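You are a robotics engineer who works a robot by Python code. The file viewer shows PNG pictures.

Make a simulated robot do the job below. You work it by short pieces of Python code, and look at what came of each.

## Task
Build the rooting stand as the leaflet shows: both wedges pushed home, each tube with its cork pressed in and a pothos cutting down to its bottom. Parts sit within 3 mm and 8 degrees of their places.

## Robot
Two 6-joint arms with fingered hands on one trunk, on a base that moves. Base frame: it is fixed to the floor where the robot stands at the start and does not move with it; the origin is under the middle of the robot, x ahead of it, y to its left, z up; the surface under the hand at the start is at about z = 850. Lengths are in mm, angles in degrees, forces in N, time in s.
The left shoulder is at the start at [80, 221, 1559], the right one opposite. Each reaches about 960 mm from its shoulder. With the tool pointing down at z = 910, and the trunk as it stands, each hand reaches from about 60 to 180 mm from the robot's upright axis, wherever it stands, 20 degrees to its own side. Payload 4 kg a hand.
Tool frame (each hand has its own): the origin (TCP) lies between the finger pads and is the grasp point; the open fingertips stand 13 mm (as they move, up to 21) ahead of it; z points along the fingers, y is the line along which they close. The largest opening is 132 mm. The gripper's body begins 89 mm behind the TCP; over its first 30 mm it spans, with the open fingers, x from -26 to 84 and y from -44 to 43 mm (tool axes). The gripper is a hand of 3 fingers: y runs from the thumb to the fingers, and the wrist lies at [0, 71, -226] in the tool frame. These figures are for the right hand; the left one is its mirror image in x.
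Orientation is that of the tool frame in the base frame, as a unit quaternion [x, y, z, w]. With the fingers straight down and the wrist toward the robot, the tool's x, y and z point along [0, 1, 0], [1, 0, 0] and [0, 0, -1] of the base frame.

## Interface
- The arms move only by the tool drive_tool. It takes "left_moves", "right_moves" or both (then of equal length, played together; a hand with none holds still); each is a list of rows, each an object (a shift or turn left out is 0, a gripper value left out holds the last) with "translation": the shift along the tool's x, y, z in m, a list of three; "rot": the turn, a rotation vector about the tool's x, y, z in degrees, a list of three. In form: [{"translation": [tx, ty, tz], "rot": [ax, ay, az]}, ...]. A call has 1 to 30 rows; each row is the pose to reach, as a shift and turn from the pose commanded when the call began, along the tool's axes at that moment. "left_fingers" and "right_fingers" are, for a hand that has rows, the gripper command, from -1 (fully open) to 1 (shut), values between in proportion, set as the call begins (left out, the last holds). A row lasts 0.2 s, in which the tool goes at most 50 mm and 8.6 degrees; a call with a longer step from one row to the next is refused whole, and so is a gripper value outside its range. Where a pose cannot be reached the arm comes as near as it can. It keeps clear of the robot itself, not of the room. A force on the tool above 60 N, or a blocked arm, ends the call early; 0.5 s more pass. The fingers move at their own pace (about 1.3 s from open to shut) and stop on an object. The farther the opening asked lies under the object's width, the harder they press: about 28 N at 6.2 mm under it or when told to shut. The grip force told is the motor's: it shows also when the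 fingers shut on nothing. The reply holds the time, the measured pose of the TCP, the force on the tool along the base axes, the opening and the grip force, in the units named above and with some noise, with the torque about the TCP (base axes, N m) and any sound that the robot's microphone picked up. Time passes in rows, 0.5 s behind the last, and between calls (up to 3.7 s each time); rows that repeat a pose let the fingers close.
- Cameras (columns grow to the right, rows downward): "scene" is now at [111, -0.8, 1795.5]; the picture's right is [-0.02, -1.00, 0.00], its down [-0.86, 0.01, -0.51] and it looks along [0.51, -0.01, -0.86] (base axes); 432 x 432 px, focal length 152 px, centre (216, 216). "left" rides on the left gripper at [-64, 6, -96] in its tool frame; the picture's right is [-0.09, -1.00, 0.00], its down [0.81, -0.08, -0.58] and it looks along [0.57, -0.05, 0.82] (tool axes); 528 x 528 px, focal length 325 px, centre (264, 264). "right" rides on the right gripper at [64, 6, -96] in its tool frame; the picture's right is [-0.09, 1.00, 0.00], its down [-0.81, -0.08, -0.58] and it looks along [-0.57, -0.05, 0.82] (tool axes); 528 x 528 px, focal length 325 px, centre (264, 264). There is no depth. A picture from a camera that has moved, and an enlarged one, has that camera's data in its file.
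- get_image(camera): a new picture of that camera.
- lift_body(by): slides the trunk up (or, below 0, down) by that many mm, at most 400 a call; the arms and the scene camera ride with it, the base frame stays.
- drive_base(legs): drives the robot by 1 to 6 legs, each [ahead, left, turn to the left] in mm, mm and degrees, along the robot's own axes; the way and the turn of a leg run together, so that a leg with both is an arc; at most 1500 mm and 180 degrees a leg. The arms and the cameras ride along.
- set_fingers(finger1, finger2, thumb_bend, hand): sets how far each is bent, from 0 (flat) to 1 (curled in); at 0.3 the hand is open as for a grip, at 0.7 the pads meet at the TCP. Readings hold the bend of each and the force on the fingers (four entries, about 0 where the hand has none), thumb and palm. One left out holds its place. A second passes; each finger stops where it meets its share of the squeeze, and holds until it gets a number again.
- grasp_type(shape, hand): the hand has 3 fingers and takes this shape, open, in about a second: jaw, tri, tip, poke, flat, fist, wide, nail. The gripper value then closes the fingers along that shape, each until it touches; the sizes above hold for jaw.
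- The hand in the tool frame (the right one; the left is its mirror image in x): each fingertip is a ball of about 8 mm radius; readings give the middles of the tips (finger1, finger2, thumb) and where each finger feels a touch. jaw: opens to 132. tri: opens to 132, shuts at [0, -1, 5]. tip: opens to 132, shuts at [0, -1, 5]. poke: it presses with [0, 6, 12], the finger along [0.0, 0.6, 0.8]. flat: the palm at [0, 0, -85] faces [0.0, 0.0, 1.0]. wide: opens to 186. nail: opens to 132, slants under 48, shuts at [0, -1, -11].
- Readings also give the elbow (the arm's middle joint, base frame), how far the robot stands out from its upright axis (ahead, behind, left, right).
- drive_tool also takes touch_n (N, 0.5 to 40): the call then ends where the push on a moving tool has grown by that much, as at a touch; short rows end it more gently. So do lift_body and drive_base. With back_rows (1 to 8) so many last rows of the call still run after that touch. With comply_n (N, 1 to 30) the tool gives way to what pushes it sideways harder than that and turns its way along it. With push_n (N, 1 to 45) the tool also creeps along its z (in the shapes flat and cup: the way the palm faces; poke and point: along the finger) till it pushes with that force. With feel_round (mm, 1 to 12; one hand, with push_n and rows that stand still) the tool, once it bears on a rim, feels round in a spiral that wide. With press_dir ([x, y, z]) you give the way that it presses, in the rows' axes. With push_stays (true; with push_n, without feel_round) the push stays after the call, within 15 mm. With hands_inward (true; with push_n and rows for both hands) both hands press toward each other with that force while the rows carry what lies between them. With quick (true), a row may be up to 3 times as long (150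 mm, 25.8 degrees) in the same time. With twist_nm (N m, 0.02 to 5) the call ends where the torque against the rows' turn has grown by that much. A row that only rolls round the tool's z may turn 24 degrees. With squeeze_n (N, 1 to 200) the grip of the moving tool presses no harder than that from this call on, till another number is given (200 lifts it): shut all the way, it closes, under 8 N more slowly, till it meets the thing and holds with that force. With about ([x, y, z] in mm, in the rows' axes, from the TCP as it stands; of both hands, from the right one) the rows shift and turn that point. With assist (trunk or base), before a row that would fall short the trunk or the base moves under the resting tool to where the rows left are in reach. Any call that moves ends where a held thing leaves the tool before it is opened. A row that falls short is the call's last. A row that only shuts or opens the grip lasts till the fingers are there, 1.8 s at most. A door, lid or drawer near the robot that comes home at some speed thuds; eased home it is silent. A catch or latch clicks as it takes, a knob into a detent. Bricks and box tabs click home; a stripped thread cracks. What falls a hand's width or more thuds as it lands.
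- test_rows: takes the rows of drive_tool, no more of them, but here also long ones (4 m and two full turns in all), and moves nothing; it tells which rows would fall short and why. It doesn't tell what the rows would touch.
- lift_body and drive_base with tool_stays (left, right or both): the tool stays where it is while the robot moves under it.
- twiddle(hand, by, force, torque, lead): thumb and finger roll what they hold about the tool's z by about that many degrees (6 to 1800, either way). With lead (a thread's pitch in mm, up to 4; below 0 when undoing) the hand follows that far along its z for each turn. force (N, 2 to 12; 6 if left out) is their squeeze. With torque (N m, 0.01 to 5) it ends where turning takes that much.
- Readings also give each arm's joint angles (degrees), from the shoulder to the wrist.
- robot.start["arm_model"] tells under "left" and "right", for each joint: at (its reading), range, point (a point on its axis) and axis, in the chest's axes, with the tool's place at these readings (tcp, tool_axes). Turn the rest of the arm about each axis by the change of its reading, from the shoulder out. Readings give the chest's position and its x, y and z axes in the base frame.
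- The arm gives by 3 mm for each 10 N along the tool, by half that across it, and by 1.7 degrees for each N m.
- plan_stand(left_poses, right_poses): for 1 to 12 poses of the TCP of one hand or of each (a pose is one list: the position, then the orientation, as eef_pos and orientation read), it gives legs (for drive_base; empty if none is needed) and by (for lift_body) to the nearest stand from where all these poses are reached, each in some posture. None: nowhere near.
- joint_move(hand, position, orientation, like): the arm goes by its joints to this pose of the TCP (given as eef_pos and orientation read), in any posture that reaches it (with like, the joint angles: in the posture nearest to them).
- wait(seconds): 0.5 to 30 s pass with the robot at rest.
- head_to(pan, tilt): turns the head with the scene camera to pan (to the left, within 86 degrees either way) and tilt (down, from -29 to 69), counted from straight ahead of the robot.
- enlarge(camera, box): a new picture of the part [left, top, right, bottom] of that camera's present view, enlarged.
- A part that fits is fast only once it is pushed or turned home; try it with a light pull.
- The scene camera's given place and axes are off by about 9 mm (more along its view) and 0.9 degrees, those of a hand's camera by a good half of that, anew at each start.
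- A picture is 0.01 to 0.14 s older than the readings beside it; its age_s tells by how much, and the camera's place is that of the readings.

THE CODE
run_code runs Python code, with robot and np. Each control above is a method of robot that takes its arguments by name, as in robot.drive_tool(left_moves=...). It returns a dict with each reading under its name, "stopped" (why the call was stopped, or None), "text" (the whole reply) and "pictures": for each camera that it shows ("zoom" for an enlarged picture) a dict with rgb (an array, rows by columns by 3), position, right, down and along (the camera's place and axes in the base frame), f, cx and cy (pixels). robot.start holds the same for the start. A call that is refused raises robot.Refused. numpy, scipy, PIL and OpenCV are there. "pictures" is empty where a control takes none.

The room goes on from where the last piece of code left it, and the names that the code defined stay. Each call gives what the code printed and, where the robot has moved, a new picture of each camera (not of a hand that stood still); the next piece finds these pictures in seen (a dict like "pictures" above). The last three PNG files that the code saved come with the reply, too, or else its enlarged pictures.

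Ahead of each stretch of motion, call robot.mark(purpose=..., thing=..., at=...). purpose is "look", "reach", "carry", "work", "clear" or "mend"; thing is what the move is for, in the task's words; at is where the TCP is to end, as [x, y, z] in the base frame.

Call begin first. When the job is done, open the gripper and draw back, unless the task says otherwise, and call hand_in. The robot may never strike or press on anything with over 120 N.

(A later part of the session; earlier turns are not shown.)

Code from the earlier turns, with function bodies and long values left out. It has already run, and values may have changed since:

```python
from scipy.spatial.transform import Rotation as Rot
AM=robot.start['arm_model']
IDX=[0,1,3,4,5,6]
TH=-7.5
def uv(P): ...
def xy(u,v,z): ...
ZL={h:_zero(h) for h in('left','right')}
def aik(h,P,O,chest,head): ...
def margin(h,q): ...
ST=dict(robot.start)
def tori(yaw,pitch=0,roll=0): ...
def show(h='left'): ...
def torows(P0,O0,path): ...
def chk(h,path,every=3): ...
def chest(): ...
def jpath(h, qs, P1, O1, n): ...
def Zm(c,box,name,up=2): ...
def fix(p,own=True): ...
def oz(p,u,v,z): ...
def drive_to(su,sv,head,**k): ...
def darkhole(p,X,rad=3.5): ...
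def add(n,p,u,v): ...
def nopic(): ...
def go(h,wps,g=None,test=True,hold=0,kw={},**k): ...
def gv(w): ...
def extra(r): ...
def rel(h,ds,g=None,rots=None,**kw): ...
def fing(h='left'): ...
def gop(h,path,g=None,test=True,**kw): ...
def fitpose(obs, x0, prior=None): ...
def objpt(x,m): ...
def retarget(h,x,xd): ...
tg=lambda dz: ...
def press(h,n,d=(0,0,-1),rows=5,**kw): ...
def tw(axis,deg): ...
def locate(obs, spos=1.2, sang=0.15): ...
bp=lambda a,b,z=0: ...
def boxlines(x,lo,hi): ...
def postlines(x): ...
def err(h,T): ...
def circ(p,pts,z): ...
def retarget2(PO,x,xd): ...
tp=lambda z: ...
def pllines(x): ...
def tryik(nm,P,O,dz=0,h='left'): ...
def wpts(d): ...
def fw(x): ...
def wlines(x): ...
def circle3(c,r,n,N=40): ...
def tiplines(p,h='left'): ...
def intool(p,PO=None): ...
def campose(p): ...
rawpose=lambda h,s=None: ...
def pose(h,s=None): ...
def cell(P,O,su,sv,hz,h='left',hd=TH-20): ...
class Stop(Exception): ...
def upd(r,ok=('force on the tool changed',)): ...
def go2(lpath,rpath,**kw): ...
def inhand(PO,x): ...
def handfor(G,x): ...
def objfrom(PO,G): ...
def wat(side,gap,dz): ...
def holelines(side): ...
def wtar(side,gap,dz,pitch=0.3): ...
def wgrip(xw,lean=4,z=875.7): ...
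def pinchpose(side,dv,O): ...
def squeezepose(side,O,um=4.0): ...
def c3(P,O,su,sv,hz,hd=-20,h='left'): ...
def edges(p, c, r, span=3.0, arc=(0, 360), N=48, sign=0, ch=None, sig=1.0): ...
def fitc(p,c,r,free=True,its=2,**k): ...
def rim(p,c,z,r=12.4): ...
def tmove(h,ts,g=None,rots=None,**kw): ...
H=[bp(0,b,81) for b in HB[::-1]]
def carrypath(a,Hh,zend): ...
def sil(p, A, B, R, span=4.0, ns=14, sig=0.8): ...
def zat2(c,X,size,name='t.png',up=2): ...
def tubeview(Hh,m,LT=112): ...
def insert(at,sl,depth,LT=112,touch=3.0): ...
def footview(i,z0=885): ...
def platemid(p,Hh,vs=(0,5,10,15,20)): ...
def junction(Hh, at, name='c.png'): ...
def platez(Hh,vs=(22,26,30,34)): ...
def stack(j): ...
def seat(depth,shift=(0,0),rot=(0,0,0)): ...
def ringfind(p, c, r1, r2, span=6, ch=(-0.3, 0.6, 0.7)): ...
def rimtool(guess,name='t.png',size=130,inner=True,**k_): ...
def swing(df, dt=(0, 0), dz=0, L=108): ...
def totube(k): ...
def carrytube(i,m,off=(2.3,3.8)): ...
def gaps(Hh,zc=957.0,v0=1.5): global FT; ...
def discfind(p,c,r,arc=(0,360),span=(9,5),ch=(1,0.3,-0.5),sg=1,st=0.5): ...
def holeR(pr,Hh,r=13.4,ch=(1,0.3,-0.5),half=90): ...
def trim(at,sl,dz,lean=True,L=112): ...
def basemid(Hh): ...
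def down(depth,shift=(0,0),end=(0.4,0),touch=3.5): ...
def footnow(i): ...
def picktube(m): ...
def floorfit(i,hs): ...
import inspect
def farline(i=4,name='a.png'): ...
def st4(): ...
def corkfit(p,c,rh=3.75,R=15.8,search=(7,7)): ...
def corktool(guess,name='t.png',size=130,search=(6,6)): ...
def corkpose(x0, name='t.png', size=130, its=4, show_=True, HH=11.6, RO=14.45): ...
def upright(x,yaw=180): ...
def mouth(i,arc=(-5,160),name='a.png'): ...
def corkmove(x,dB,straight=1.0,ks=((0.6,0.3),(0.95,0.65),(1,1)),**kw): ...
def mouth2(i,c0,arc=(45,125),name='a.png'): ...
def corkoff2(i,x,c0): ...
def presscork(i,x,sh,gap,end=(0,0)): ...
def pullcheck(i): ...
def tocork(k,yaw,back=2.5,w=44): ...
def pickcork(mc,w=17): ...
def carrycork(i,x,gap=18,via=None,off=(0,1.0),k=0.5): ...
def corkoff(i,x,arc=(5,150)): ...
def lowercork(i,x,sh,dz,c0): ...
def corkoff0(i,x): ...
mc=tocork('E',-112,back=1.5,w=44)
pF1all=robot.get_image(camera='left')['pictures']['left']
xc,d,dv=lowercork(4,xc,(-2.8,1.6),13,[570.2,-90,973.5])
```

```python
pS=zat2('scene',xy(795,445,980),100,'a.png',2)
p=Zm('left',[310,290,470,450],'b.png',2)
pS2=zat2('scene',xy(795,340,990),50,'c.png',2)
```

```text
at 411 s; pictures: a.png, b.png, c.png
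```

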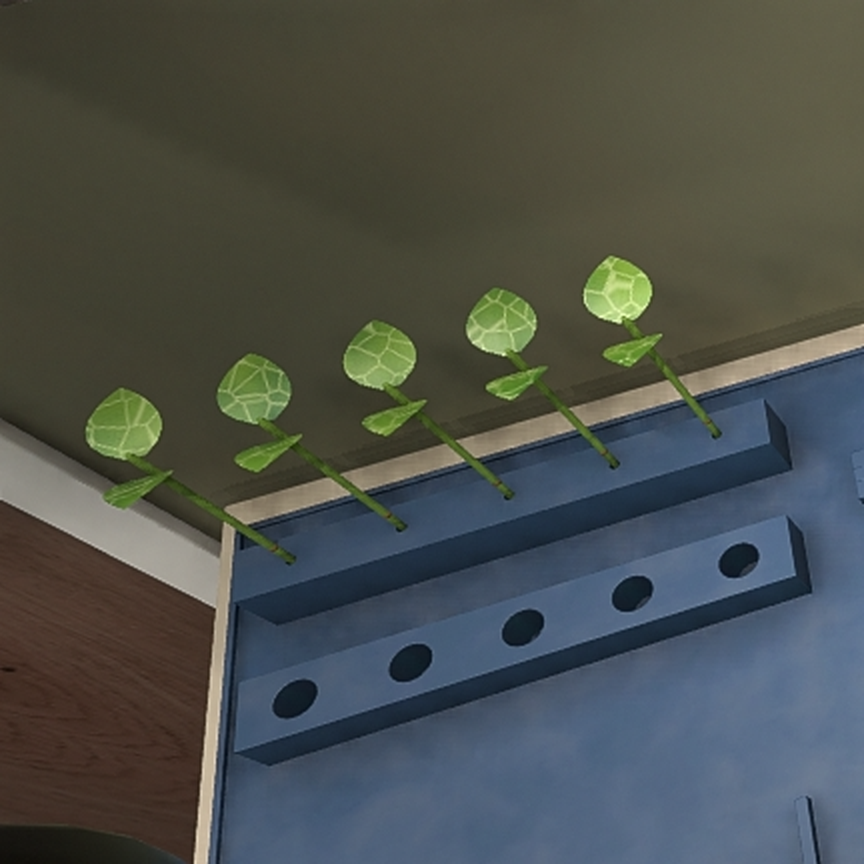

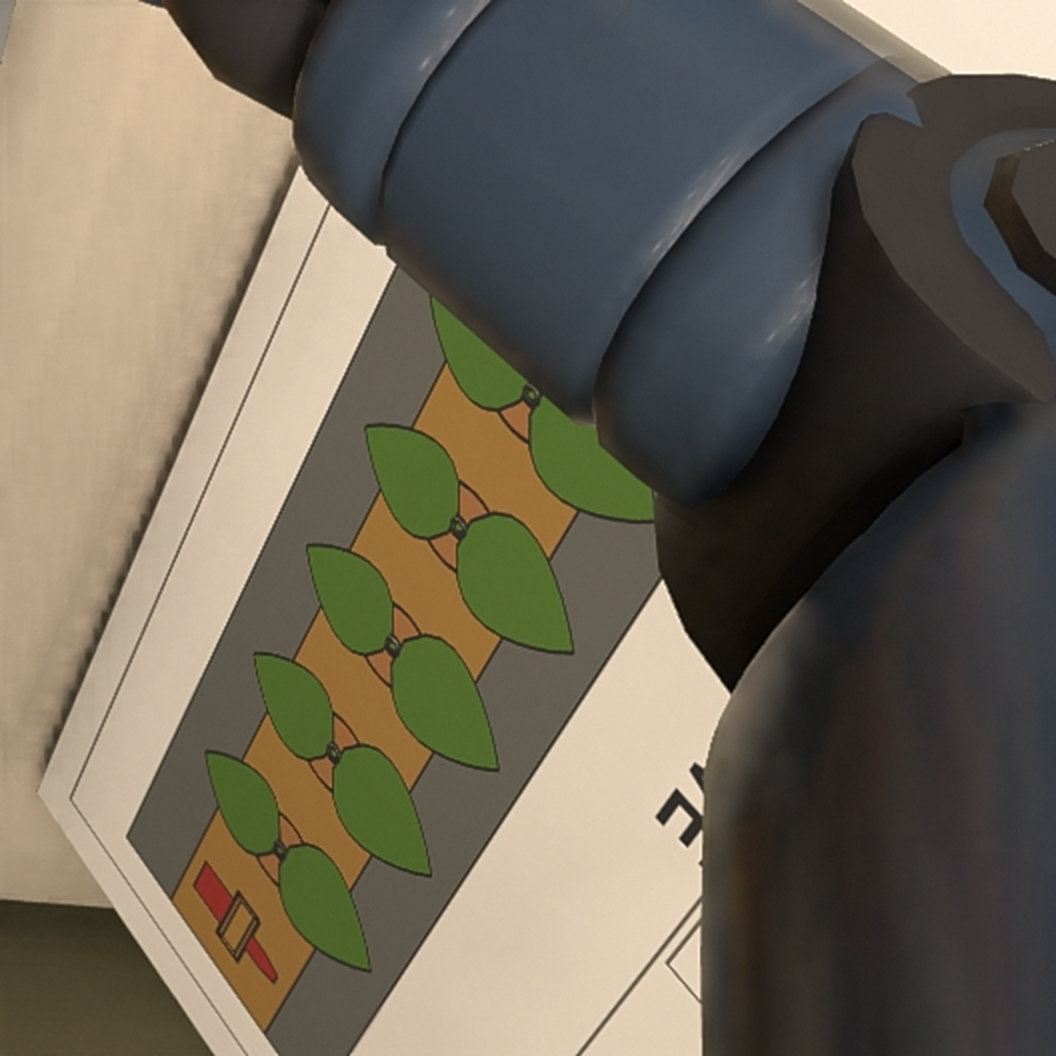

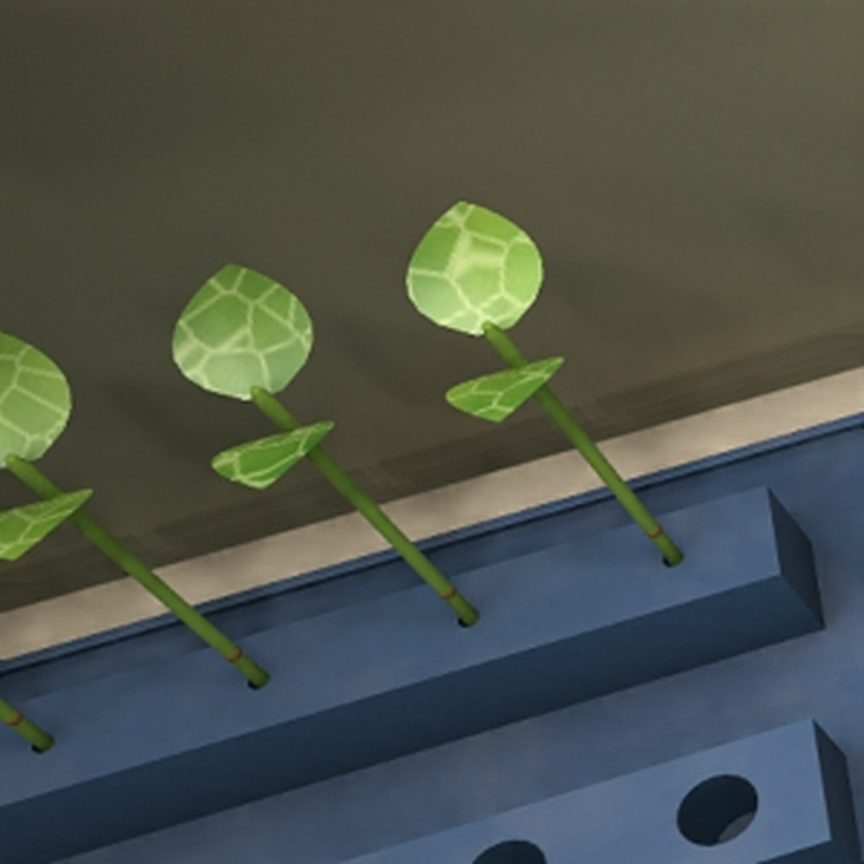

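```python
q=fix(pS2); cam=uv(q['position']); print(cam)
def ray(q,u,v):
    d=np.array(q['along'])+(u-q['cx'])/q['f']*np.array(q['right'])+(v-q['cy'])/q['f']*np.array(q['down']); return uv(d)
def onv(q,u,v,vv):
    c=uv(q['position']); d=ray(q,u,v); return c+d*(vv-c[1])/d[1]
def onU(q,u,v,uu):
    c=uv(q['position']); d=ray(q,u,v); return c+d*(uu-c[0])/d[0]
for nm,px in {'hole':(672,559),'hole2':(467,619),'hole3':(256,682)}.items(): print(nm,oz(pS2,*px,898).round(1))
f=oz(pS2,672,559,898)
for nm,px in {'node':(655,533),'small leaf root':(535,378),'top':(488,326),'big tip':(463,202),'small tip':(497,422),'big mid':(474,270)}.items(): print(nm,'u-plane',onU(q,*px,f[0]).round(1),'v-plane',onv(q,*px,f[1]).round(1))
for px in [(406,275),(543,268),(446,397),(564,358)]: print(onU(q,*px,f[0]+20).round(1),onU(q,*px,f[0]-18).round(1))
qa=fix(pS)
for px,tp in zip([(716,434),(614,464),(508,496),(402,527),(291,561)],[(625,319),(509,352),(387,385),(261,421),(130,456)]):
    f=oz(pS,*px,898); print(f.round(1),onU(qa,*tp,f[0]).round(1))
```

```text
[ 173.89   26.07 1696.7 ]
Traceback (most recent call last):
  File "code251", line 8, in <module>
    for nm,px in {'hole':(672,559),'hole2':(467,619),'hole3':(256,682)}.items(): print(nm,oz(pS2,*px,898).round(1))
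                                                                                          ~~^^^^^^^^^^^^^
  File "code25", line 2, in oz
    def oz(p,u,v,z): return uv(onz(fix(p),u,v,z))
                               ~~~^^^^^^^^^^^^^^
  File "code5", line 9, in onz
    o,d=ray(p,u,v); return o+d*(z-o[2])/d[2]
    ^^^
ValueError: too many values to unpack (expected 2)
at 411 s; pictures: none, as the robot has not moved
```

```python
def ray(p,u,v):
    d=np.array(p['along'])+(u-p['cx'])/p['f']*np.array(p['right'])+(v-p['cy'])/p['f']*np.array(p['down']); return np.array(p['position'],float),d/np.linalg.norm(d)
def onV_(q,u,v,vv):
    c,d=ray(q,u,v); c=uv(c); d=uv(d); return c+d*(vv-c[1])/d[1]
def onU_(q,u,v,uu):
    c,d=ray(q,u,v); c=uv(c); d=uv(d); return c+d*(uu-c[0])/d[0]
for nm,px in {'hole':(672,559),'hole2':(467,619),'hole3':(256,682)}.items(): print(nm,oz(pS2,*px,898).round(1))
f=oz(pS2,672,559,898)
for nm,px in {'node':(655,533),'small leaf root':(535,378),'top':(488,326),'big tip':(463,202),'small tip':(497,422),'big mid':(474,270)}.items(): print(nm,'u-plane',onU_(q,*px,f[0]).round(1),'v-plane',onV_(q,*px,f[1]).round(1))
for px in [(406,275),(543,268),(446,397),(564,358)]: print(onU_(q,*px,f[0]+20).round(1),onU_(q,*px,f[0]-18).round(1))
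qa=fix(pS)
for px,tp in zip([(716,434),(614,464),(508,496),(402,527),(291,561)],[(625,319),(509,352),(387,385),(261,421),(130,456)]):
    f=oz(pS,*px,898); print(f.round(1),onU_(qa,*tp,f[0]).round(1))
print(ST['chest position'],ST['robot x, y, heading'],ST['right_joint angles'])
```

```text
hole [794.1 305.5 898. ]
hole2 [795.3 375.8 898. ]
hole3 [795.9 446.3 898. ]
node u-plane [794.1 303.9 914.8] v-plane [797.7 305.5 910.3]
small leaf root u-plane [ 794.1  299.9 1007.9] v-plane [806.7 305.5 993.9]
top u-plane [ 794.1  300.4 1036.4] v-plane [ 805.7  305.5 1024. ]
big tip u-plane [ 794.1  281.5 1089. ] v-plane [ 852.4  305.5 1031.9]
small tip u-plane [794.1 319.  993. ] v-plane [ 765.5  305.5 1025.4]
big mid u-plane [ 794.1  292.2 1061.2] v-plane [ 825.   305.5 1029.5]
[ 814.1  318.2 1046.5] [ 776.1  300.9 1085.1]
[ 814.1  283.4 1033.3] [ 776.1  268.2 1072.7]
[814.1 335.5 988.9] [ 776.1  317.1 1030.9]
[814.1 296.9 991. ] [ 776.1  280.9 1032.9]
[794.9 305.4 898. ] [ 794.9  300.5 1034.8]
[795.9 375.4 898. ] [ 795.9  369.6 1034. ]
[796.3 446.3 898. ] [ 796.3  438.9 1035.3]
[797.4 515.3 898. ] [ 797.4  509.9 1034.2]
[797.4 585.6 898. ] [ 797.4  579.  1036.4]
[94.6, 46.2, 1450.8] [94.0, 44.1, -27.7] [3.8, -41.9, 0.0, 114.1, 93.1, -54.1, -10.1]
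at 411 s; pictures: none, as the robot has not moved
```

```python
print(AM['left']['range'],IDX)
def hori(psi,pitch=0,roll=0):
    z=xy(np.cos(np.radians(psi)),np.sin(np.radians(psi)),0); x=np.array([0,0,-1.]); y=np.cross(z,x)
    return np.stack([x,y,z],1)@Rot.from_euler('yz',[pitch,roll],degrees=True).as_matrix()
CUT=[(794.5,305.4),(795.5,375.5),(796.2,446.0),(797.2,515.3),(797.6,585.6)]
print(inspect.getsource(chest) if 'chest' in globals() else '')
P0_,O0_,pts=ZL['left']; print(np.round(pts,0))
for psi in (-40,-50):
  for su,sv,hd,hz in [(87,56,-20,1450),(100,150,-15,1400),(100,200,-10,1400),(100,220,-15,1350),(100,250,-20,1400),(100,250,-30,1400)]:
    print(psi,su,sv,hd,hz)
    for nm,P in [('c4',(*CUT[4],980)),('c4up',(*CUT[4],1030)),('c0',(*CUT[0],980)),('h0up',(*H[0][:2],1120)),('h0',(*H[0][:2],1015)),('h4up',(*H[4][:2],1120)),('h4',(*H[4][:2],1015))]:
        o,D=aik('left',xy(*P),hori(psi),xy(su,sv,hz),TH+hd)
        print('   ',nm,round(D),None if o is None else [(x[IDX].round().astype(int).tolist(),round(margin('left',x))) for x in o])
```

```text
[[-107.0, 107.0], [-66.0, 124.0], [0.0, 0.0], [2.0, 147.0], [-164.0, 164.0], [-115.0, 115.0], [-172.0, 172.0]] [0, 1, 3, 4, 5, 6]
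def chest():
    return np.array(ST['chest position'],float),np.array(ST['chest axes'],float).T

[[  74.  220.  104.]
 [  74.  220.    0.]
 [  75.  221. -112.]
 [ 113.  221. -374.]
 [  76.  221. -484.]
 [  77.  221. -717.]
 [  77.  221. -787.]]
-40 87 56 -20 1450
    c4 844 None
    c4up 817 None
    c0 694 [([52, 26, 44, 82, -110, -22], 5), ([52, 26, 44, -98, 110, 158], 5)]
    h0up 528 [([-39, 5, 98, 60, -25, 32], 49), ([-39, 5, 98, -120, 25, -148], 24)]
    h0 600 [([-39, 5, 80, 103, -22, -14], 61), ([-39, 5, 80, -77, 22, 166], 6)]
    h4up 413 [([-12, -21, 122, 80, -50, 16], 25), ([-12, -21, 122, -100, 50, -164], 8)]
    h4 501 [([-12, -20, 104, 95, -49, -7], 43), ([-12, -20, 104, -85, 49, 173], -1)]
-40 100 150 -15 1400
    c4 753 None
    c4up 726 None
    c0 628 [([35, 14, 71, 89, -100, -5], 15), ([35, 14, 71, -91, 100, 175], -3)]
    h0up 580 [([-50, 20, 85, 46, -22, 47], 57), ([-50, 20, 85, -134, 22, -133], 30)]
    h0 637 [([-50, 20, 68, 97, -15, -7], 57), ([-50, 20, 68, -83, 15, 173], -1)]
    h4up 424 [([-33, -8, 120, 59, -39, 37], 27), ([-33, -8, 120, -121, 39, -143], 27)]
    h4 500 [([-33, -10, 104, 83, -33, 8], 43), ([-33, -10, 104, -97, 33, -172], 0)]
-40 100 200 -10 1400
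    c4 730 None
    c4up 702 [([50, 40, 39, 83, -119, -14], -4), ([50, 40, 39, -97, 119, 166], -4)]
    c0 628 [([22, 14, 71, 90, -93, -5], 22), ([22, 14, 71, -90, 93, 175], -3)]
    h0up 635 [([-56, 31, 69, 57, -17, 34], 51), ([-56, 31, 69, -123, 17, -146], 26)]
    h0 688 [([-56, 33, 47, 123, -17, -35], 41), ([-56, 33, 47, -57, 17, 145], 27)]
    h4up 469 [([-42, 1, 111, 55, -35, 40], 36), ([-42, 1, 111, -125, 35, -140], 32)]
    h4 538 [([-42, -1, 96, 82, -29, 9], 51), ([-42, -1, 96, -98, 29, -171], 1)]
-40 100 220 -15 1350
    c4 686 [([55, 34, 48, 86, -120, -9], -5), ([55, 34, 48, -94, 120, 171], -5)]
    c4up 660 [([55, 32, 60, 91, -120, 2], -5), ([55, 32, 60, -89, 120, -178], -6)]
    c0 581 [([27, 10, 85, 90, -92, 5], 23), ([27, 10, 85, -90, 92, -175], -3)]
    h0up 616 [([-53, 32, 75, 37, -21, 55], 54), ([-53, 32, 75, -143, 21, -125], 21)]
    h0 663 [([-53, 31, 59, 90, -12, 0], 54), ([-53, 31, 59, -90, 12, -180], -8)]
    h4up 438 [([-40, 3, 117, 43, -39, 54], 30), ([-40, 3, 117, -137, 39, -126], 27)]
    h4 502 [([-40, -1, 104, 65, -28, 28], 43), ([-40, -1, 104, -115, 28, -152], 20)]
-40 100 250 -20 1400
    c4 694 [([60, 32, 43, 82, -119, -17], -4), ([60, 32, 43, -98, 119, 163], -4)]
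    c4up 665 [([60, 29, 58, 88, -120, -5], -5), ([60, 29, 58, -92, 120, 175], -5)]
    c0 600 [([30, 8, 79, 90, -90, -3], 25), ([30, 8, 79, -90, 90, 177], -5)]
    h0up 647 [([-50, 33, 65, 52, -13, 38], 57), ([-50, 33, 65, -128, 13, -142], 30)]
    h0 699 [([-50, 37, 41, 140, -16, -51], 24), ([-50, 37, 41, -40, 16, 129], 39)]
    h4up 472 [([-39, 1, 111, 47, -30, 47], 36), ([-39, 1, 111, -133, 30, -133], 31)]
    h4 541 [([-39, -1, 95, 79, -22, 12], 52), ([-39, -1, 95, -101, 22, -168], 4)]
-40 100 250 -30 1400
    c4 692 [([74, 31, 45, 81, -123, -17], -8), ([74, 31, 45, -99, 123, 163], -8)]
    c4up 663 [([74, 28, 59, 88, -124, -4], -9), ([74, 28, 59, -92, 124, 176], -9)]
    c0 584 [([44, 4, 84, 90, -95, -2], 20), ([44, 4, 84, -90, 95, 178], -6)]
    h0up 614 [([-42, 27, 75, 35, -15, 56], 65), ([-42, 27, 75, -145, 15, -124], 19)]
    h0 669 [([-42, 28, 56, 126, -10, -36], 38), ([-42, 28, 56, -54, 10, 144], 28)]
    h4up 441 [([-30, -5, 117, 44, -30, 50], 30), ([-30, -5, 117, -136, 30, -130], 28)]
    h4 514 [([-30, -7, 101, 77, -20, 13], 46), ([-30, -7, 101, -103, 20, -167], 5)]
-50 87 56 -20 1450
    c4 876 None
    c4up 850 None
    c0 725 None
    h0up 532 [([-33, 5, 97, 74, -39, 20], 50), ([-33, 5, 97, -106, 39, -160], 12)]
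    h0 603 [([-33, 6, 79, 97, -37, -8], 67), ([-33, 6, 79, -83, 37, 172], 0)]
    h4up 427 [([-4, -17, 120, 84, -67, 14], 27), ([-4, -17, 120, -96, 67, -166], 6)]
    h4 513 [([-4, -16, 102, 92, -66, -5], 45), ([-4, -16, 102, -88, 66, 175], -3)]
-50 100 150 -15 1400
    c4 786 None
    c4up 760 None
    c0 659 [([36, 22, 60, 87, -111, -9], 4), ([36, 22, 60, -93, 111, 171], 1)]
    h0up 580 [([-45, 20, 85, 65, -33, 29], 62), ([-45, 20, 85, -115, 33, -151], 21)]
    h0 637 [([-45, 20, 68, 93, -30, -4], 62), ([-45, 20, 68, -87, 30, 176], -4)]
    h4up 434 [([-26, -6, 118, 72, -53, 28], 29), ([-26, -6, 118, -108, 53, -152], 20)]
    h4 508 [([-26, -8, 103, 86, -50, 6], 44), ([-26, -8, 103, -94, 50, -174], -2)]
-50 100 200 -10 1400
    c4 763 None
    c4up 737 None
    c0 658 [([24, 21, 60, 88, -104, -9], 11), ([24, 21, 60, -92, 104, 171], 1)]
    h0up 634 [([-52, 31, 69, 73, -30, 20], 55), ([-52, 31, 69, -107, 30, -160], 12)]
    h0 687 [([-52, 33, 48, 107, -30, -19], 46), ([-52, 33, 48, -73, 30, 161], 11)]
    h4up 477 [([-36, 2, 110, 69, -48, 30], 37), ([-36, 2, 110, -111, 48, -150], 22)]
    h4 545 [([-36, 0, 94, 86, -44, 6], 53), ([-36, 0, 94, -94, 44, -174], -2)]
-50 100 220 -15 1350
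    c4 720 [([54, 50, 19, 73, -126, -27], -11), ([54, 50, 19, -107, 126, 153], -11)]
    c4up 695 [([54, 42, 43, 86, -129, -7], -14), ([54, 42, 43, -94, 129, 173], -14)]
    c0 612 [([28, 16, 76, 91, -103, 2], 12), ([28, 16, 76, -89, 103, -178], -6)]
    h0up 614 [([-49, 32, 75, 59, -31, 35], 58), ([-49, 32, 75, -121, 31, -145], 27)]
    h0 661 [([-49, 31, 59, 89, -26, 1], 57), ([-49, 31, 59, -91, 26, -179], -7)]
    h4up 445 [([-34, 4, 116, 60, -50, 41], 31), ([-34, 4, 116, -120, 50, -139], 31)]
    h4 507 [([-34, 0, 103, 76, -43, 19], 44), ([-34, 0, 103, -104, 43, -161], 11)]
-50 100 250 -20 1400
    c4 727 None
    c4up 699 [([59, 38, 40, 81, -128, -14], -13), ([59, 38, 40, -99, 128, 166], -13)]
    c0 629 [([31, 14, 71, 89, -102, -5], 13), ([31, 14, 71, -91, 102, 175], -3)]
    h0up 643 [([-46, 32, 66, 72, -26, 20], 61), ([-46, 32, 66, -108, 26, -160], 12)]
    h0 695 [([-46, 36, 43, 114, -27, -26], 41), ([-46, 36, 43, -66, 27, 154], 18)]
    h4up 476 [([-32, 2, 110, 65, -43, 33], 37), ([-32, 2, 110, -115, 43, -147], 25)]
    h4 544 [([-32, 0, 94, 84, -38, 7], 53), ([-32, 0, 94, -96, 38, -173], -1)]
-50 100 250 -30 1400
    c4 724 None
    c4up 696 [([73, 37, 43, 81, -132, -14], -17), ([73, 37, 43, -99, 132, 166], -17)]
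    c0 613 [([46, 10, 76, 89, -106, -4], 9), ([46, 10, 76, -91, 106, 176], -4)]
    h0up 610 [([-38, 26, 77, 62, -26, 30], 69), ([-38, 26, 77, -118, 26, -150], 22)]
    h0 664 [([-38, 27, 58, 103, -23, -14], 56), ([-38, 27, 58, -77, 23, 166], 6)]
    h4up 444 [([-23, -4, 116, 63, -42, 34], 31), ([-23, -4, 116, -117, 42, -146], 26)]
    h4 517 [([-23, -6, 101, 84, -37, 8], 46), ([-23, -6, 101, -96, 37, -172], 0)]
at 411 s; pictures: none, as the robot has not moved
```

```python
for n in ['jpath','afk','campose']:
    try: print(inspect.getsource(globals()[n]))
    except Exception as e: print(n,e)
p=robot.get_image(camera='left')['pictures']['left']; p['cam']='left'; q=fix(p); P0,O0=pose('left')
def ontool(q,u,v,ax,val):
    o,d=ray(q,u,v); o=O0.T@(o-P0); d=O0.T@d; return o+d*(val-o[ax])/d[ax]
for nm,(u,v,x) in {'f j2':(153,200,-24),'f j1':(45,260,-25),'f j1 out':(2,262,-25),'th j':(490,325,-12)}.items(): print(nm,ontool(q,u,v,0,x).round(0))
PSI=-40
for su,sv,hd,hz,L in [(95,335,-10,1400,['c4','c3']),(95,270,-10,1400,['c3','c2']),(95,100,-18,1400,['h0','h1']),(100,160,-14,1400,['c2','c1','c0','h1','h2','h3','h4'])]:
    print(su,sv,hd,hz)
    for nm in L:
        i=int(nm[1])
        for P in ([(*CUT[i],980),(*CUT[i],1030)] if nm[0]=='c' else [(*H[i][:2],1110),(*H[i][:2],1015)]):
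            print('  ',nm,c3(P,hori(PSI),su,sv,hz,hd))
print({k:v for k,v in ST.items() if 'stands' in k or 'elbow' in k})
```

```text
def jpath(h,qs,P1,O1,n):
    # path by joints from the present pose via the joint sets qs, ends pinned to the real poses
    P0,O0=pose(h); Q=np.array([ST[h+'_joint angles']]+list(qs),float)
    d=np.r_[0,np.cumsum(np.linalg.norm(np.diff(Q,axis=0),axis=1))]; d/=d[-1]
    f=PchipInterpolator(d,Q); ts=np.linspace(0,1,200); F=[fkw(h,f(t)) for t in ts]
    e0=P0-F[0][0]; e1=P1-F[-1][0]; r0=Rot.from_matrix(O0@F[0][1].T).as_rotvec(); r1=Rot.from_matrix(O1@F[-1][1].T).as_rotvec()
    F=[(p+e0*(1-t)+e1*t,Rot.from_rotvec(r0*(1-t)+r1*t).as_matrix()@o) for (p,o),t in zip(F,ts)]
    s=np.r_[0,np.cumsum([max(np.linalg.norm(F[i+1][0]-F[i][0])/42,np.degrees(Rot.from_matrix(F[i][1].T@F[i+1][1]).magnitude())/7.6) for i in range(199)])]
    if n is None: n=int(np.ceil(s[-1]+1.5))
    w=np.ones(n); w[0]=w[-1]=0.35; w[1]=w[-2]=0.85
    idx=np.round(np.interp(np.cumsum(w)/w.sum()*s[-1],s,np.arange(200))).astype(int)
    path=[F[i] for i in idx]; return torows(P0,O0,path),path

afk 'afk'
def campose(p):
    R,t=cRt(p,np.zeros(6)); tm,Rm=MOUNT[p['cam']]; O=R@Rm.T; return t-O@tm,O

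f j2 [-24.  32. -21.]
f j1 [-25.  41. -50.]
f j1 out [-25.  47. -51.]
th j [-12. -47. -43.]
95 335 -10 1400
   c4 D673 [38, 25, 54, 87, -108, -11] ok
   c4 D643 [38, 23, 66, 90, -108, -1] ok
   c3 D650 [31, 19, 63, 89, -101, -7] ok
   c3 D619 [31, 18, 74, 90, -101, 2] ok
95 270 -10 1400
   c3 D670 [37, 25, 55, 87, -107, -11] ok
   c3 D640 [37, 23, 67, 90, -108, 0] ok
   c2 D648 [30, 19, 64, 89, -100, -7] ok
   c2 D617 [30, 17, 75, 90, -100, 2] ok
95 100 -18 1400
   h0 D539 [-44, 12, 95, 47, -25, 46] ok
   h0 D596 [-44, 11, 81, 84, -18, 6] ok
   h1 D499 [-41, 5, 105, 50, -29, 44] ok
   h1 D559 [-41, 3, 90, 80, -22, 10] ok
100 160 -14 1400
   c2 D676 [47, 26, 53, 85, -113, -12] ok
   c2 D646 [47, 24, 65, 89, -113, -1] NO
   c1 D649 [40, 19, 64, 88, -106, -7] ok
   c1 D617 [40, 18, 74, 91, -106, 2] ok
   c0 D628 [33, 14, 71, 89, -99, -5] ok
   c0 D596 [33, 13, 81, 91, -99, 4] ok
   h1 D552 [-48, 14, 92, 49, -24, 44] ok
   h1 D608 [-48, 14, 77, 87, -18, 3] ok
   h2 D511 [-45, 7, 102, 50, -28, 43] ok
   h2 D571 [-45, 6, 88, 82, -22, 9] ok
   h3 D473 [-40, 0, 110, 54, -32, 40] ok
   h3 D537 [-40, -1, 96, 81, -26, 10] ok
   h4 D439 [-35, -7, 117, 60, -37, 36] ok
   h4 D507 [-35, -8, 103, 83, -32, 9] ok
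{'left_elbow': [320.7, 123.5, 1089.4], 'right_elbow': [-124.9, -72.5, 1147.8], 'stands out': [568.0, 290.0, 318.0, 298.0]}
at 411 s; pictures: none, as the robot has not moved
```

```python
def carried(P,O,frm,to):
    # a pose (table) as it stands after the base went from frm to to: (su,sv,heading,chest z)
    R_=Rot.from_euler('z',to[2]-frm[2],degrees=True).as_matrix()
    return R_@(np.array(P,float)-[frm[0],frm[1],frm[3]])+[to[0],to[1],to[3]],R_@O
def here():
    x,y,h=ST['robot x, y, heading']; a=uv([x,y,0]); return (a[0],a[1],h-TH,ST['chest position'][2])
SL=(95,310,-10,1400); SR=(97,150,-14,1400); SM=(97,242,-10,1400)
Pw,Ow=carried((640,560,1000),hori(-30),SL,here()); print(here(),Pw)
def ikq(P,O,h='left'):
    o,D=aik(h,xy(*P),O,np.array(ST['chest position']),ST['robot x, y, heading'][2]); return o[0],D
q1,D=ikq((574,-80,1022),tori(180)); q2,D=ikq(Pw,Ow); print(q1.round(),q2.round(),D)
rows,path=jpath('left',[q1,q2],xy(*Pw),Ow,None)
for P,O in path: print(uv(P).round(),'z',uv(O[:,2]).round(2),'cam',uv(P+O@[-84,6,-96]).round(),'wrist',uv(P+O@[0,71,-226]).round())
print(robot.test_rows(left_moves=rows)['text'][:300])
```

```text
(np.float64(87.4396118922339), np.float64(55.99218045526989), -20.2, 1450.8) [ 668.1   205.53 1050.8 ]
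[ -30.   11.    0.  112.  -30.  -94. -140.] [  48.   -5.    0.   97.   91. -109.    2.] 531.7385263217263
[ 577.  -83. 1000.] z [-0.01 -0.   -1.  ] cam [ 571.    1. 1096.] wrist [ 507.  -82. 1227.]
[ 587.  -64. 1018.] z [-0.02  0.01 -1.  ] cam [ 579.   19. 1115.] wrist [ 520.  -69. 1246.]
[ 596.  -33. 1014.] z [-0.09 -0.01 -1.  ] cam [ 586.   50. 1110.] wrist [ 546.  -42. 1245.]
[ 602.  -13. 1009.] z [-0.15 -0.06 -0.99] cam [ 590.   73. 1102.] wrist [ 568.  -16. 1243.]
[ 604.   -0. 1004.] z [-0.21 -0.14 -0.97] cam [ 591.   91. 1093.] wrist [ 586.   10. 1240.]
[ 606.    8. 1001.] z [-0.25 -0.24 -0.94] cam [ 589.  104. 1083.] wrist [ 601.   35. 1236.]
[607.  13. 999.] z [-0.28 -0.33 -0.9 ] cam [ 586.  114. 1075.] wrist [ 612.   58. 1231.]
[609.  17. 998.] z [-0.29 -0.43 -0.86] cam [ 582.  121. 1067.] wrist [ 621.   81. 1226.]
[610.  19. 999.] z [-0.29 -0.52 -0.8 ] cam [ 577.  126. 1062.] wrist [ 628.  102. 1220.]
[ 612.   21. 1001.] z [-0.28 -0.6  -0.75] cam [ 573.  129. 1057.] wrist [ 633.  122. 1214.]
[ 614.   23. 1003.] z [-0.26 -0.67 -0.69] cam [ 568.  131. 1055.] wrist [ 637.  140. 1208.]
[ 617.   25. 1007.] z [-0.24 -0.75 -0.62] cam [ 564.  132. 1054.] wrist [ 640.  159. 1201.]
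[ 621.   28. 1012.] z [-0.2  -0.81 -0.55] cam [ 560.  132. 1054.] wrist [ 641.  178. 1194.]
[ 625.   32. 1016.] z [-0.15 -0.86 -0.49] cam [ 558.  133. 1056.] wrist [ 642.  195. 1188.]
[ 629.   36. 1022.] z [-0.1  -0.9  -0.42] cam [ 555.  133. 1059.] wrist [ 641.  211. 1180.]
[ 634.   42. 1028.] z [-0.04 -0.94 -0.35] cam [ 554.  134. 1064.] wrist [ 640.  229. 1173.]
[ 639.   47. 1032.] z [ 0.01 -0.96 -0.29] cam [ 554.  135. 1069.] wrist [ 638.  243. 1166.]
[ 645.   56. 1038.] z [ 0.09 -0.97 -0.22] cam [ 554.  137. 1076.] wrist [ 635.  260. 1157.]
[ 650.   64. 1043.] z [ 0.16 -0.97 -0.17] cam [ 556.  140. 1082.] wrist [ 631.  274. 1150.]
[ 655.   73. 1048.] z [ 0.22 -0.97 -0.12] cam [ 558.  145. 1089.] wrist [ 627.  288. 1142.]
[ 661.   84. 1052.] z [ 0.3  -0.95 -0.08] cam [ 561.  150. 1097.] wrist [ 622.  302. 1134.]
[ 664.   93. 1054.] z [ 0.35 -0.94 -0.05] cam [ 564.  156. 1103.] wrist [ 617.  313. 1128.]
[ 669.  106. 1057.] z [ 0.42 -0.91 -0.01] cam [ 569.  164. 1111.] wrist [ 610.  327. 1119.]
[ 671.  116. 1058.] z [ 0.47 -0.88  0.01] cam [ 572.  172. 1116.] wrist [ 604.  337. 1112.]
[ 674.  131. 1059.] z [ 0.54 -0.84  0.02] cam [ 578.  185. 1123.] wrist [ 596.  350. 1102.]
[ 676.  142. 1059.] z [ 0.59 -0.81  0.03] cam [ 582.  196. 1128.] wrist [ 589.  360. 1094.]
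[ 677.  154. 1059.] z [ 0.63 -0.78  0.03] cam [ 586.  208. 1131.] wrist [ 581.  369. 1087.]
[ 676.  166. 1058.] z [ 0.67 -0.74  0.03] cam [ 590.  221. 1134.] wrist [ 573.  378. 1079.]
[ 675.  178. 1056.] z [ 0.7  -0.71  0.03] cam [ 593.  235. 1136.] wrist [ 564.  387. 1071.]
[ 673.  190. 1054.] z [ 0.73 -0.68  0.02] cam [ 596.  250. 1136.] wrist [ 555.  395. 1062.]
[ 669.  202. 1052.] z [ 0.76 -0.65  0.  ] cam [ 598.  267. 1135.] wrist [ 545.  403. 1054.]
[ 668.  206. 1051.] z [ 0.76 -0.65  0.  ] cam [ 599.  272. 1135.] wrist [ 541.  406. 1051.]
Traceback (most recent call last):
  File "code255", line 14, in <module>
    print(robot.test_rows(left_moves=rows)['text'][:300])
          ~~~~~~~~~~~~~~~^^^^^^^^^^^^^^^^^
Refused: the rows must be a list of 1 to 30 entries
at 411 s; pictures: none, as the robot has not moved
```

```python
rel('left',[(0,-0.8,-2.8)])
robot.mark(purpose='clear',thing='cork',at=xy(574,-86,1015).tolist())
rel('left',[(0,0,0)],g=gv(42))
rel('left',[(0,0,10),(0,0,27)])
Pw,Ow=carried((635,545,1000),hori(-33),SL,here())
q2,D=ikq(Pw,Ow); q1,D=ikq((580,-55,1028),tori(-175))
rows,path=jpath('left',[q1,q2],xy(*Pw),Ow,None); print(len(rows))
if len(rows)>30: rows,path=jpath('left',[q1,q2],xy(*Pw),Ow,30)
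print([uv(P).round().tolist() for P,O in path[:8]])
robot.mark(purpose='reach',thing='pothos cutting',at=xy(*CUT[4],980).tolist())
gop('left',path,g=gv(26))
```

```text
t=412.0 stop=None left uvz=[573.11 -86.33 983.42] F=[ 0.52 -0.13 -1.3 ] M=[0.   0.   0.02] gap=20.4 grip=8.7 q=[-30.7, 9.4, 0.0, 108.1, -29.2, -90.0, -136.4] z=[-0.01 -0.   -1.  ] y=[-1.    0.    0.01]
t=413.2 stop=None left uvz=[573.02 -86.23 983.31] F=[-0.28  0.57 -0.3 ] M=[-0.01 -0.04  0.  ] gap=41.5 grip=0.2 q=[-30.7, 9.4, 0.0, 108.1, -29.2, -90.0, -136.4] z=[-0.01 -0.   -1.  ] y=[-1.    0.    0.01]
t=414.1 stop=None left uvz=[ 573.84  -87.84 1010.41] F=[ 0.13  0.52 -1.1 ] M=[-0.01  0.03  0.01] gap=41.6 grip=0.0 q=[-30.9, 11.1, 0.0, 110.5, -29.4, -93.6, -138.2] z=[-0.01 -0.   -1.  ] y=[-1.   -0.    0.01]
33
[[580.0, -75.0, 1018.0], [593.0, -41.0, 1023.0], [605.0, 2.0, 1012.0], [612.0, 43.0, 1001.0], [614.0, 80.0, 989.0], [614.0, 107.0, 979.0], [612.0, 128.0, 970.0], [610.0, 143.0, 962.0]]
left hand would fall short: row 25, 26, 27, 28, 29, 30 (row 25: joint 5 at its end (1 is at the shoulder); short by 11.0 mm and 335.0 degrees; another posture of the arm reaches the last pose; with assist the robot looks for a place from which the rows are in reach)
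left fingertips at the last pose, as now bent (base frame): [[703.0, 118.0, 1063.0], [703.0, 118.0, 1039.0], [657.0, 81.0, 1051.0]]
0 [ 580.  -75. 1018.] wrist [ 510.  -77. 1243.] D469 [ -29.   11.  111.  -30.  -94. -139.]
3 [ 612.   43. 1001.] wrist [ 569.   17. 1232.] D459 [ -13.    8.  113.  -29.  -99. -137.]
6 [612. 128. 970.] wrist [ 605.  120. 1206.] D461 [   2.    5.  113.  -23. -104. -127.]
9 [607. 160. 951.] wrist [ 611.  200. 1184.] D465 [  14.    2.  112.  -12. -106. -113.]
12 [610. 166. 946.] wrist [ 605.  261. 1162.] D472 [  24.   -0.  111.    1. -108.  -97.]
15 [621. 164. 954.] wrist [ 595.  304. 1142.] D480 [  30.   -2.  109.   15. -109.  -80.]
18 [635. 163. 972.] wrist [ 582.  337. 1122.] D490 [  36.   -3.  107.   31. -110.  -62.]
21 [650. 167. 995.] wrist [ 570.  363. 1101.] D501 [  40.   -4.  104.   48. -110.  -43.]
24 [ 659.  176. 1019.] wrist [ 558.  381. 1080.] D513 [  44.   -4.  101.   65. -110.  -24.]
27 [ 662.  187. 1041.] wrist [ 548.  394. 1059.] D526 [  46.   -5.   99.   83. -110.   -5.]
29 [ 661.  192. 1051.] wrist [ 544.  398. 1051.] D531 [  47.   -5.   97.   91. -110.    2.]
Traceback (most recent call last):
  File "code256", line 11, in <module>
    gop('left',path,g=gv(26))
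    ~~~^^^^^^^^^^^^^^^^^^^^^^
  File "code34", line 10, in gop
    if not t.startswith('every'): print(t[:500]); chk(h,path); raise RuntimeError('not in reach')
                                                               ^^^^^^^^^^^^^^^^^^^^^^^^^^^^^^^^^^
RuntimeError: not in reach
at 414 s; pictures: scene, left
```

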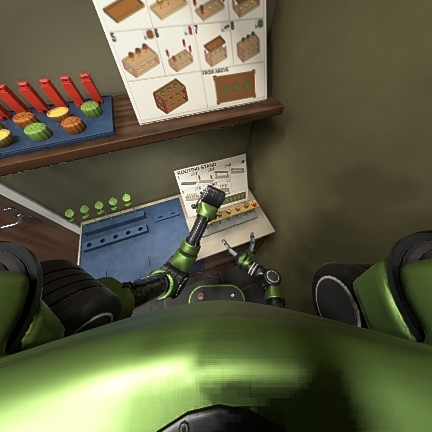

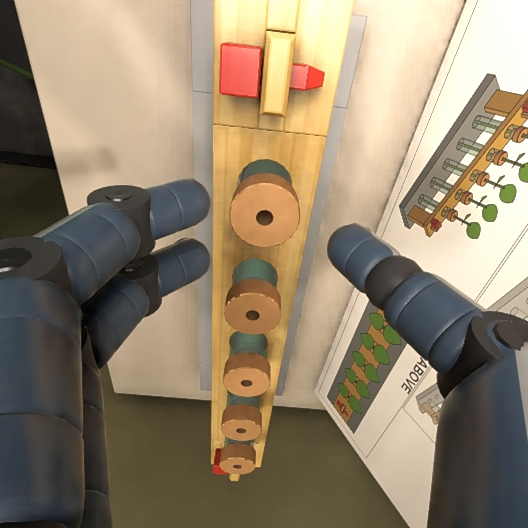

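```python
def tr(h,path):
    P0,O0=pose(h); return robot.test_rows(**{h+'_moves':torows(P0,O0,path)})['text'].split('\n')[0][:330]
Pw,Ow=carried((640,560,1000),hori(-18),SL,here())
q2,D=ikq(Pw,Ow); q1,D=ikq((582,-50,1024),tori(-174)); print(q1.round(),q2.round())
qm=(q1+q2)/2; qm[5]=-88
rows,path=jpath('left',[q1,qm,q2],xy(*Pw),Ow,None); print(len(rows))
for P,O in path[::2]: print(uv(P).round(),'z',uv(O[:,2]).round(2),'wrist',uv(P+O@[0,71,-226]).round(),round(np.degrees(Rot.from_matrix(pose('left')[1].T@O).magnitude())))
sub=path[2::3]+[path[-1]]
print(tr('left',sub))
for i,S in [(4,SL),(3,SM)]:
    Pp,Op=carried((*CUT[i],980),hori(PSI),S,here()); print(ikq(Pp,Op)[0].round(),tr('left',sub+[(xy(*Pp),Op)]))
```

```text
[ -27.   10.    0.  114.  -31.  -96. -138.] [ 47. -12.   0. 104.  90. -95.   2.]
33
[ 580.  -74. 1016.] z [-0.01 -0.   -1.  ] wrist [ 510.  -76. 1242.] 2
[ 606.  -11. 1007.] z [-0.03 -0.02 -1.  ] wrist [ 543.  -22. 1235.] 12
[614.   8. 984.] z [-0.08 -0.19 -0.98] wrist [ 568.   25. 1215.] 26
[617.  -0. 974.] z [-0.1  -0.39 -0.91] wrist [ 581.   55. 1202.] 40
[619. -14. 975.] z [-0.09 -0.59 -0.8 ] wrist [ 589.   82. 1189.] 55
[623. -25. 982.] z [-0.05 -0.73 -0.68] wrist [ 594.  104. 1179.] 69
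[630. -31. 993.] z [ 0.01 -0.84 -0.54] wrist [ 598.  126. 1168.] 84
[ 640.  -28. 1007.] z [ 0.1  -0.92 -0.39] wrist [ 599.  151. 1157.] 100
[ 652.  -15. 1018.] z [ 0.21 -0.94 -0.26] wrist [ 599.  177. 1145.] 114
[ 663.    6. 1027.] z [ 0.33 -0.93 -0.16] wrist [ 596.  207. 1133.] 129
[ 674.   32. 1034.] z [ 0.45 -0.89 -0.08] wrist [ 589.  236. 1121.] 144
[ 683.   63. 1041.] z [ 0.57 -0.82 -0.02] wrist [ 580.  266. 1108.] 159
[ 688.   94. 1044.] z [ 0.67 -0.74  0.02] wrist [ 568.  292. 1096.] 174
[ 688.  124. 1047.] z [ 0.75 -0.66  0.03] wrist [ 554.  316. 1084.] 173
[ 685.  157. 1048.] z [ 0.82 -0.57  0.02] wrist [ 537.  340. 1071.] 159
[ 676.  189. 1050.] z [ 0.86 -0.5   0.01] wrist [ 516.  363. 1058.] 145
[ 668.  206. 1051.] z [ 0.88 -0.47  0.  ] wrist [ 502.  375. 1051.] 138
left hand would fall short: row 9, 10, 11, 12 (row 9: joint 6 at its end (1 is at the shoulder); short by 23.0 mm and 158.0 degrees; another posture of the arm reaches the last pose; with assist the robot looks for a place from which the rows are in reach)
[  40.   28.    0.   50.   86. -110.  -13.] left hand would fall short: row 9, 10, 11, 12, 13 (row 9: joint 6 at its end (1 is at the shoulder); short by 23.0 mm and 158.0 degrees; another posture of the arm reaches the last pose; with assist the robot looks for a place from which the rows are in reach)
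[  40.   27.    0.   52.   86. -110.  -12.] left hand would fall short: row 9, 10, 11, 12, 13 (row 9: joint 6 at its end (1 is at the shoulder); short by 23.0 mm and 158.0 degrees; another posture of the arm reaches the last pose; with assist the robot looks for a place from which the rows are in reach)
at 414 s; pictures: scene
```

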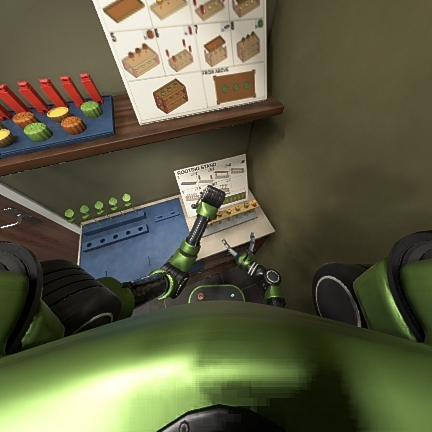

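```python
def torows(P0,O0,path):
    out=[]; last=np.zeros(3)
    for P,O in path:
        r=np.degrees(Rot.from_matrix(O0.T@O).as_rotvec()); n=np.linalg.norm(r)
        if n>90:
            r2=r*(n-360)/n
            if np.linalg.norm(r2-last)<np.linalg.norm(r-last): r=r2
        last=r; out.append({'translation':(O0.T@(P-P0)/1000).tolist(),'rot':r.tolist()})
    return out
P0,O0=pose('left'); a=uv(P0)
Pw,Ow=carried((640,560,1000),hori(-25),SL,here()); q2,D=ikq(Pw,Ow)
rows,jp=jpath('left',[q2],xy(*Pw),Ow,30)
s=np.arange(1,31)/30; k=1-(1-s)**1.6; k=k*np.minimum(1,np.arange(1,31)/2.0)**0.5
path=[(xy(a[0]+(Pw[0]-a[0])*ss**1.5,a[1]+(Pw[1]-a[1])*kk,a[2]+(Pw[2]-a[2])*min(1,ss*1.5)**0.7),O) for (P,O),ss,kk in zip(jp,s,k)]
chk('left',path,3); rows=torows(P0,O0,path)
print(max(np.degrees(Rot.from_matrix(path[i][1].T@path[i+1][1]).magnitude()) for i in range(29)),max(np.linalg.norm(np.subtract(rows[i]['rot'],rows[i+1]['rot'])) for i in range(29)))
print(tr('left',path))
sub=path[2::3]
for i,S in [(4,SL),(3,SM)]:
    Pp,Op=carried((*CUT[i],980),hori(PSI),S,here()); print(ikq(Pp,Op)[0].round(),tr('left',sub+[(xy(*Pp),Op)]))
```

```text
0 [ 574.  -77. 1015.] wrist [ 513.  -71. 1244.] D466 [ -28.   11.  112.  -27.  -94. -138.]
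3 [ 578.  -28. 1024.] wrist [ 554.   17. 1254.] D437 [ -15.    8.  118.  -13. -100. -130.]
6 [ 584.   14. 1030.] wrist [ 586.  104. 1248.] D429 [  -1.    6.  119.    1. -105. -118.]
9 [ 592.   52. 1035.] wrist [ 603.  186. 1230.] D435 [  12.    4.  118.   14. -110. -105.]
12 [ 601.   87. 1040.] wrist [ 606.  257. 1205.] D447 [  23.    2.  116.   26. -113.  -92.]
15 [ 611.  119. 1045.] wrist [ 598.  315. 1177.] D463 [  32.    1.  112.   37. -116.  -77.]
18 [ 621.  147. 1049.] wrist [ 582.  358. 1149.] D476 [  39.   -1.  110.   48. -118.  -60.]
21 [ 633.  170. 1051.] wrist [ 561.  385. 1119.] D489 [  44.   -3.  107.   60. -117.  -41.]
24 [ 646.  189. 1051.] wrist [ 542.  398. 1090.] D501 [  47.   -5.  104.   72. -114.  -22.]
27 [ 659.  202. 1051.] wrist [ 525.  397. 1062.] D512 [  49.   -8.  102.   85. -107.   -4.]
29 [ 668.  206. 1051.] wrist [ 525.  393. 1051.] D519 [  48.   -8.  100.   91. -103.    2.]
8.556478391282843 10.03923954769223
left hand would fall short: row 16, 17, 18, 19, 20, 21, 22, 23, 24 (row 16: joint 5 at its end (1 is at the shoulder); short by 12.0 mm and 8.0 degrees; another posture of the arm reaches the last pose; with assist the robot looks for a place from which the rows are in reach)
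[  40.   28.    0.   50.   86. -110.  -13.] left hand would fall short: row 6, 7, 8 (row 6: joint 5 at its end (1 is at the shoulder); short by 33.0 mm and 24.0 degrees; another posture of the arm reaches the last pose; with assist the robot looks for a place from which the rows are in reach)
[  40.   27.    0.   52.   86. -110.  -12.] left hand would fall short: row 6, 7, 8 (row 6: joint 5 at its end (1 is at the shoulder); short by 33.0 mm and 24.0 degrees; another posture of the arm reaches the last pose; with assist the robot looks for a place from which the rows are in reach)
at 414 s; pictures: scene
```

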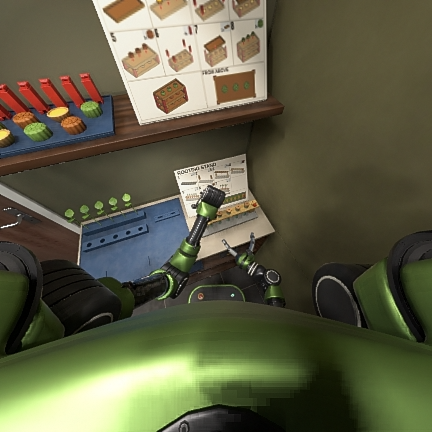

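```python
q1,D=ikq((592,10,1022),tori(-172))
rows,path=jpath('left',[q1,q2],xy(*Pw),Ow,None); print(len(rows),q1.round(),q2.round())
for P,O in path[::2]: print(uv(P).round(),'z',uv(O[:,2]).round(2),'wrist',uv(P+O@[0,71,-226]).round(),'cam',uv(P+O@[-84,6,-96]).round())
print(tr('left',path[1::2]))
```

```text
35 [ -19.    5.    0.  120.  -29.  -95. -143.] [  48.   -8.    0.  100.   91. -103.    2.]
[ 579.  -73. 1012.] z [-0.01 -0.   -1.  ] wrist [ 510.  -74. 1239.] cam [ 572.   11. 1108.]
[ 597.   -3. 1022.] z [ 0.01 -0.   -1.  ] wrist [ 524.  -11. 1247.] cam [ 580.   80. 1118.]
[609.  78. 999.] z [-0.07 -0.01 -1.  ] wrist [ 556.   59. 1230.] cam [ 584.  157. 1096.]
[605. 137. 977.] z [-0.14 -0.13 -0.98] wrist [ 576.  130. 1212.] cam [ 570.  218. 1069.]
[598. 166. 962.] z [-0.15 -0.29 -0.95] wrist [ 581.  187. 1198.] cam [ 551.  250. 1045.]
[594. 177. 955.] z [-0.11 -0.47 -0.88] wrist [ 579.  233. 1185.] cam [ 533.  263. 1027.]
[595. 179. 956.] z [-0.04 -0.61 -0.79] wrist [ 574.  267. 1175.] cam [ 520.  263. 1016.]
[600. 176. 962.] z [ 0.07 -0.74 -0.67] wrist [ 567.  297. 1163.] cam [ 511.  254. 1011.]
[608. 174. 973.] z [ 0.18 -0.82 -0.54] wrist [ 560.  320. 1153.] cam [ 508.  242. 1014.]
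[618. 173. 986.] z [ 0.29 -0.86 -0.41] wrist [ 554.  338. 1142.] cam [ 510.  230. 1022.]
[ 630.  174. 1002.] z [ 0.42 -0.87 -0.27] wrist [ 547.  354. 1131.] cam [ 516.  219. 1037.]
[ 641.  178. 1016.] z [ 0.52 -0.84 -0.16] wrist [ 542.  366. 1120.] cam [ 524.  213. 1055.]
[ 651.  184. 1030.] z [ 0.62 -0.78 -0.06] wrist [ 537.  376. 1108.] cam [ 535.  212. 1076.]
[ 659.  191. 1040.] z [ 0.69 -0.72 -0.  ] wrist [ 533.  383. 1097.] cam [ 547.  216. 1095.]
[ 665.  198. 1046.] z [ 0.76 -0.65  0.03] wrist [ 529.  389. 1084.] cam [ 559.  226. 1113.]
[ 668.  204. 1050.] z [ 0.8  -0.6   0.03] wrist [ 527.  392. 1071.] cam [ 573.  241. 1127.]
[ 669.  206. 1051.] z [ 0.82 -0.58  0.01] wrist [ 525.  394. 1058.] cam [ 586.  256. 1133.]
[ 668.  206. 1051.] z [ 0.82 -0.58  0.  ] wrist [ 524.  394. 1051.] cam [ 593.  266. 1135.]
every row is in reach
at 414 s; pictures: scene
```

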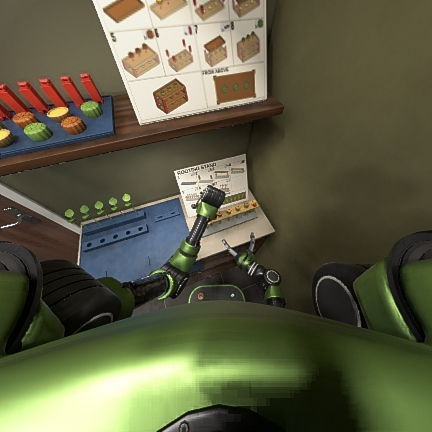

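```python
robot.mark(purpose='reach',thing='pothos cutting',at=xy(*CUT[4],980).tolist())
gop('left',path[:18],g=gv(26)); gop('left',path[18:])
upd(robot.lift_body(by=-50)); drive_to(*SL[:3]); show('left'); show('right'); print(here())
pL1=robot.get_image(camera='left')['pictures']['left']; pL1['cam']='left'
```

```text
t=419.0 stop=None left uvz=[612.02 174.1  980.29] F=[ 0.04 -0.3  -1.  ] M=[ 0.03 -0.01  0.02] gap=25.6 grip=0.0 q=[35.8, -6.8, 0.0, 115.8, 22.2, -101.3, -90.5] z=[ 0.24 -0.85 -0.48] y=[-0.04 -0.5   0.87]
t=422.8 stop=None left uvz=[ 667.17  205.95 1049.54] F=[ 0.44 -0.25 -0.3 ] M=[-0.03 -0.01 -0.01] gap=25.6 grip=0.0 q=[48.2, -8.7, 0.0, 101.0, 90.6, -103.5, 2.7] z=[ 0.82 -0.58 -0.  ] y=[ 0.58  0.82 -0.01]
base [ 94.96 317.61   0.  ] -9.399999999999999 None
t=426.5 stop=None left uvz=[ 639.4   567.04 1000.06] F=[-0.26 -0.34 -0.2 ] M=[ 0.01  0.02 -0.02] gap=25.6 grip=0.0 q=[48.3, -8.7, 0.0, 100.9, 90.6, -103.5, 2.4] z=[ 0.91 -0.42  0.  ] y=[ 0.42  0.91 -0.  ]
t=426.5 stop=None right uvz=[450.54 138.72 914.55] F=[ 0.28 -0.57 -0.9 ] M=[ 0.   -0.01  0.  ] gap=131.7 grip=0.0 q=[3.8, -41.8, 0.0, 113.9, 93.3, -54.1, -10.4] z=[ 0.98  0.02 -0.17] y=[ 0.02 -1.    0.01]
(np.float64(94.9557500557231), np.float64(317.61142223061665), -9.399999999999999, 1402.1)
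at 426 s; pictures: scene, right, left
```

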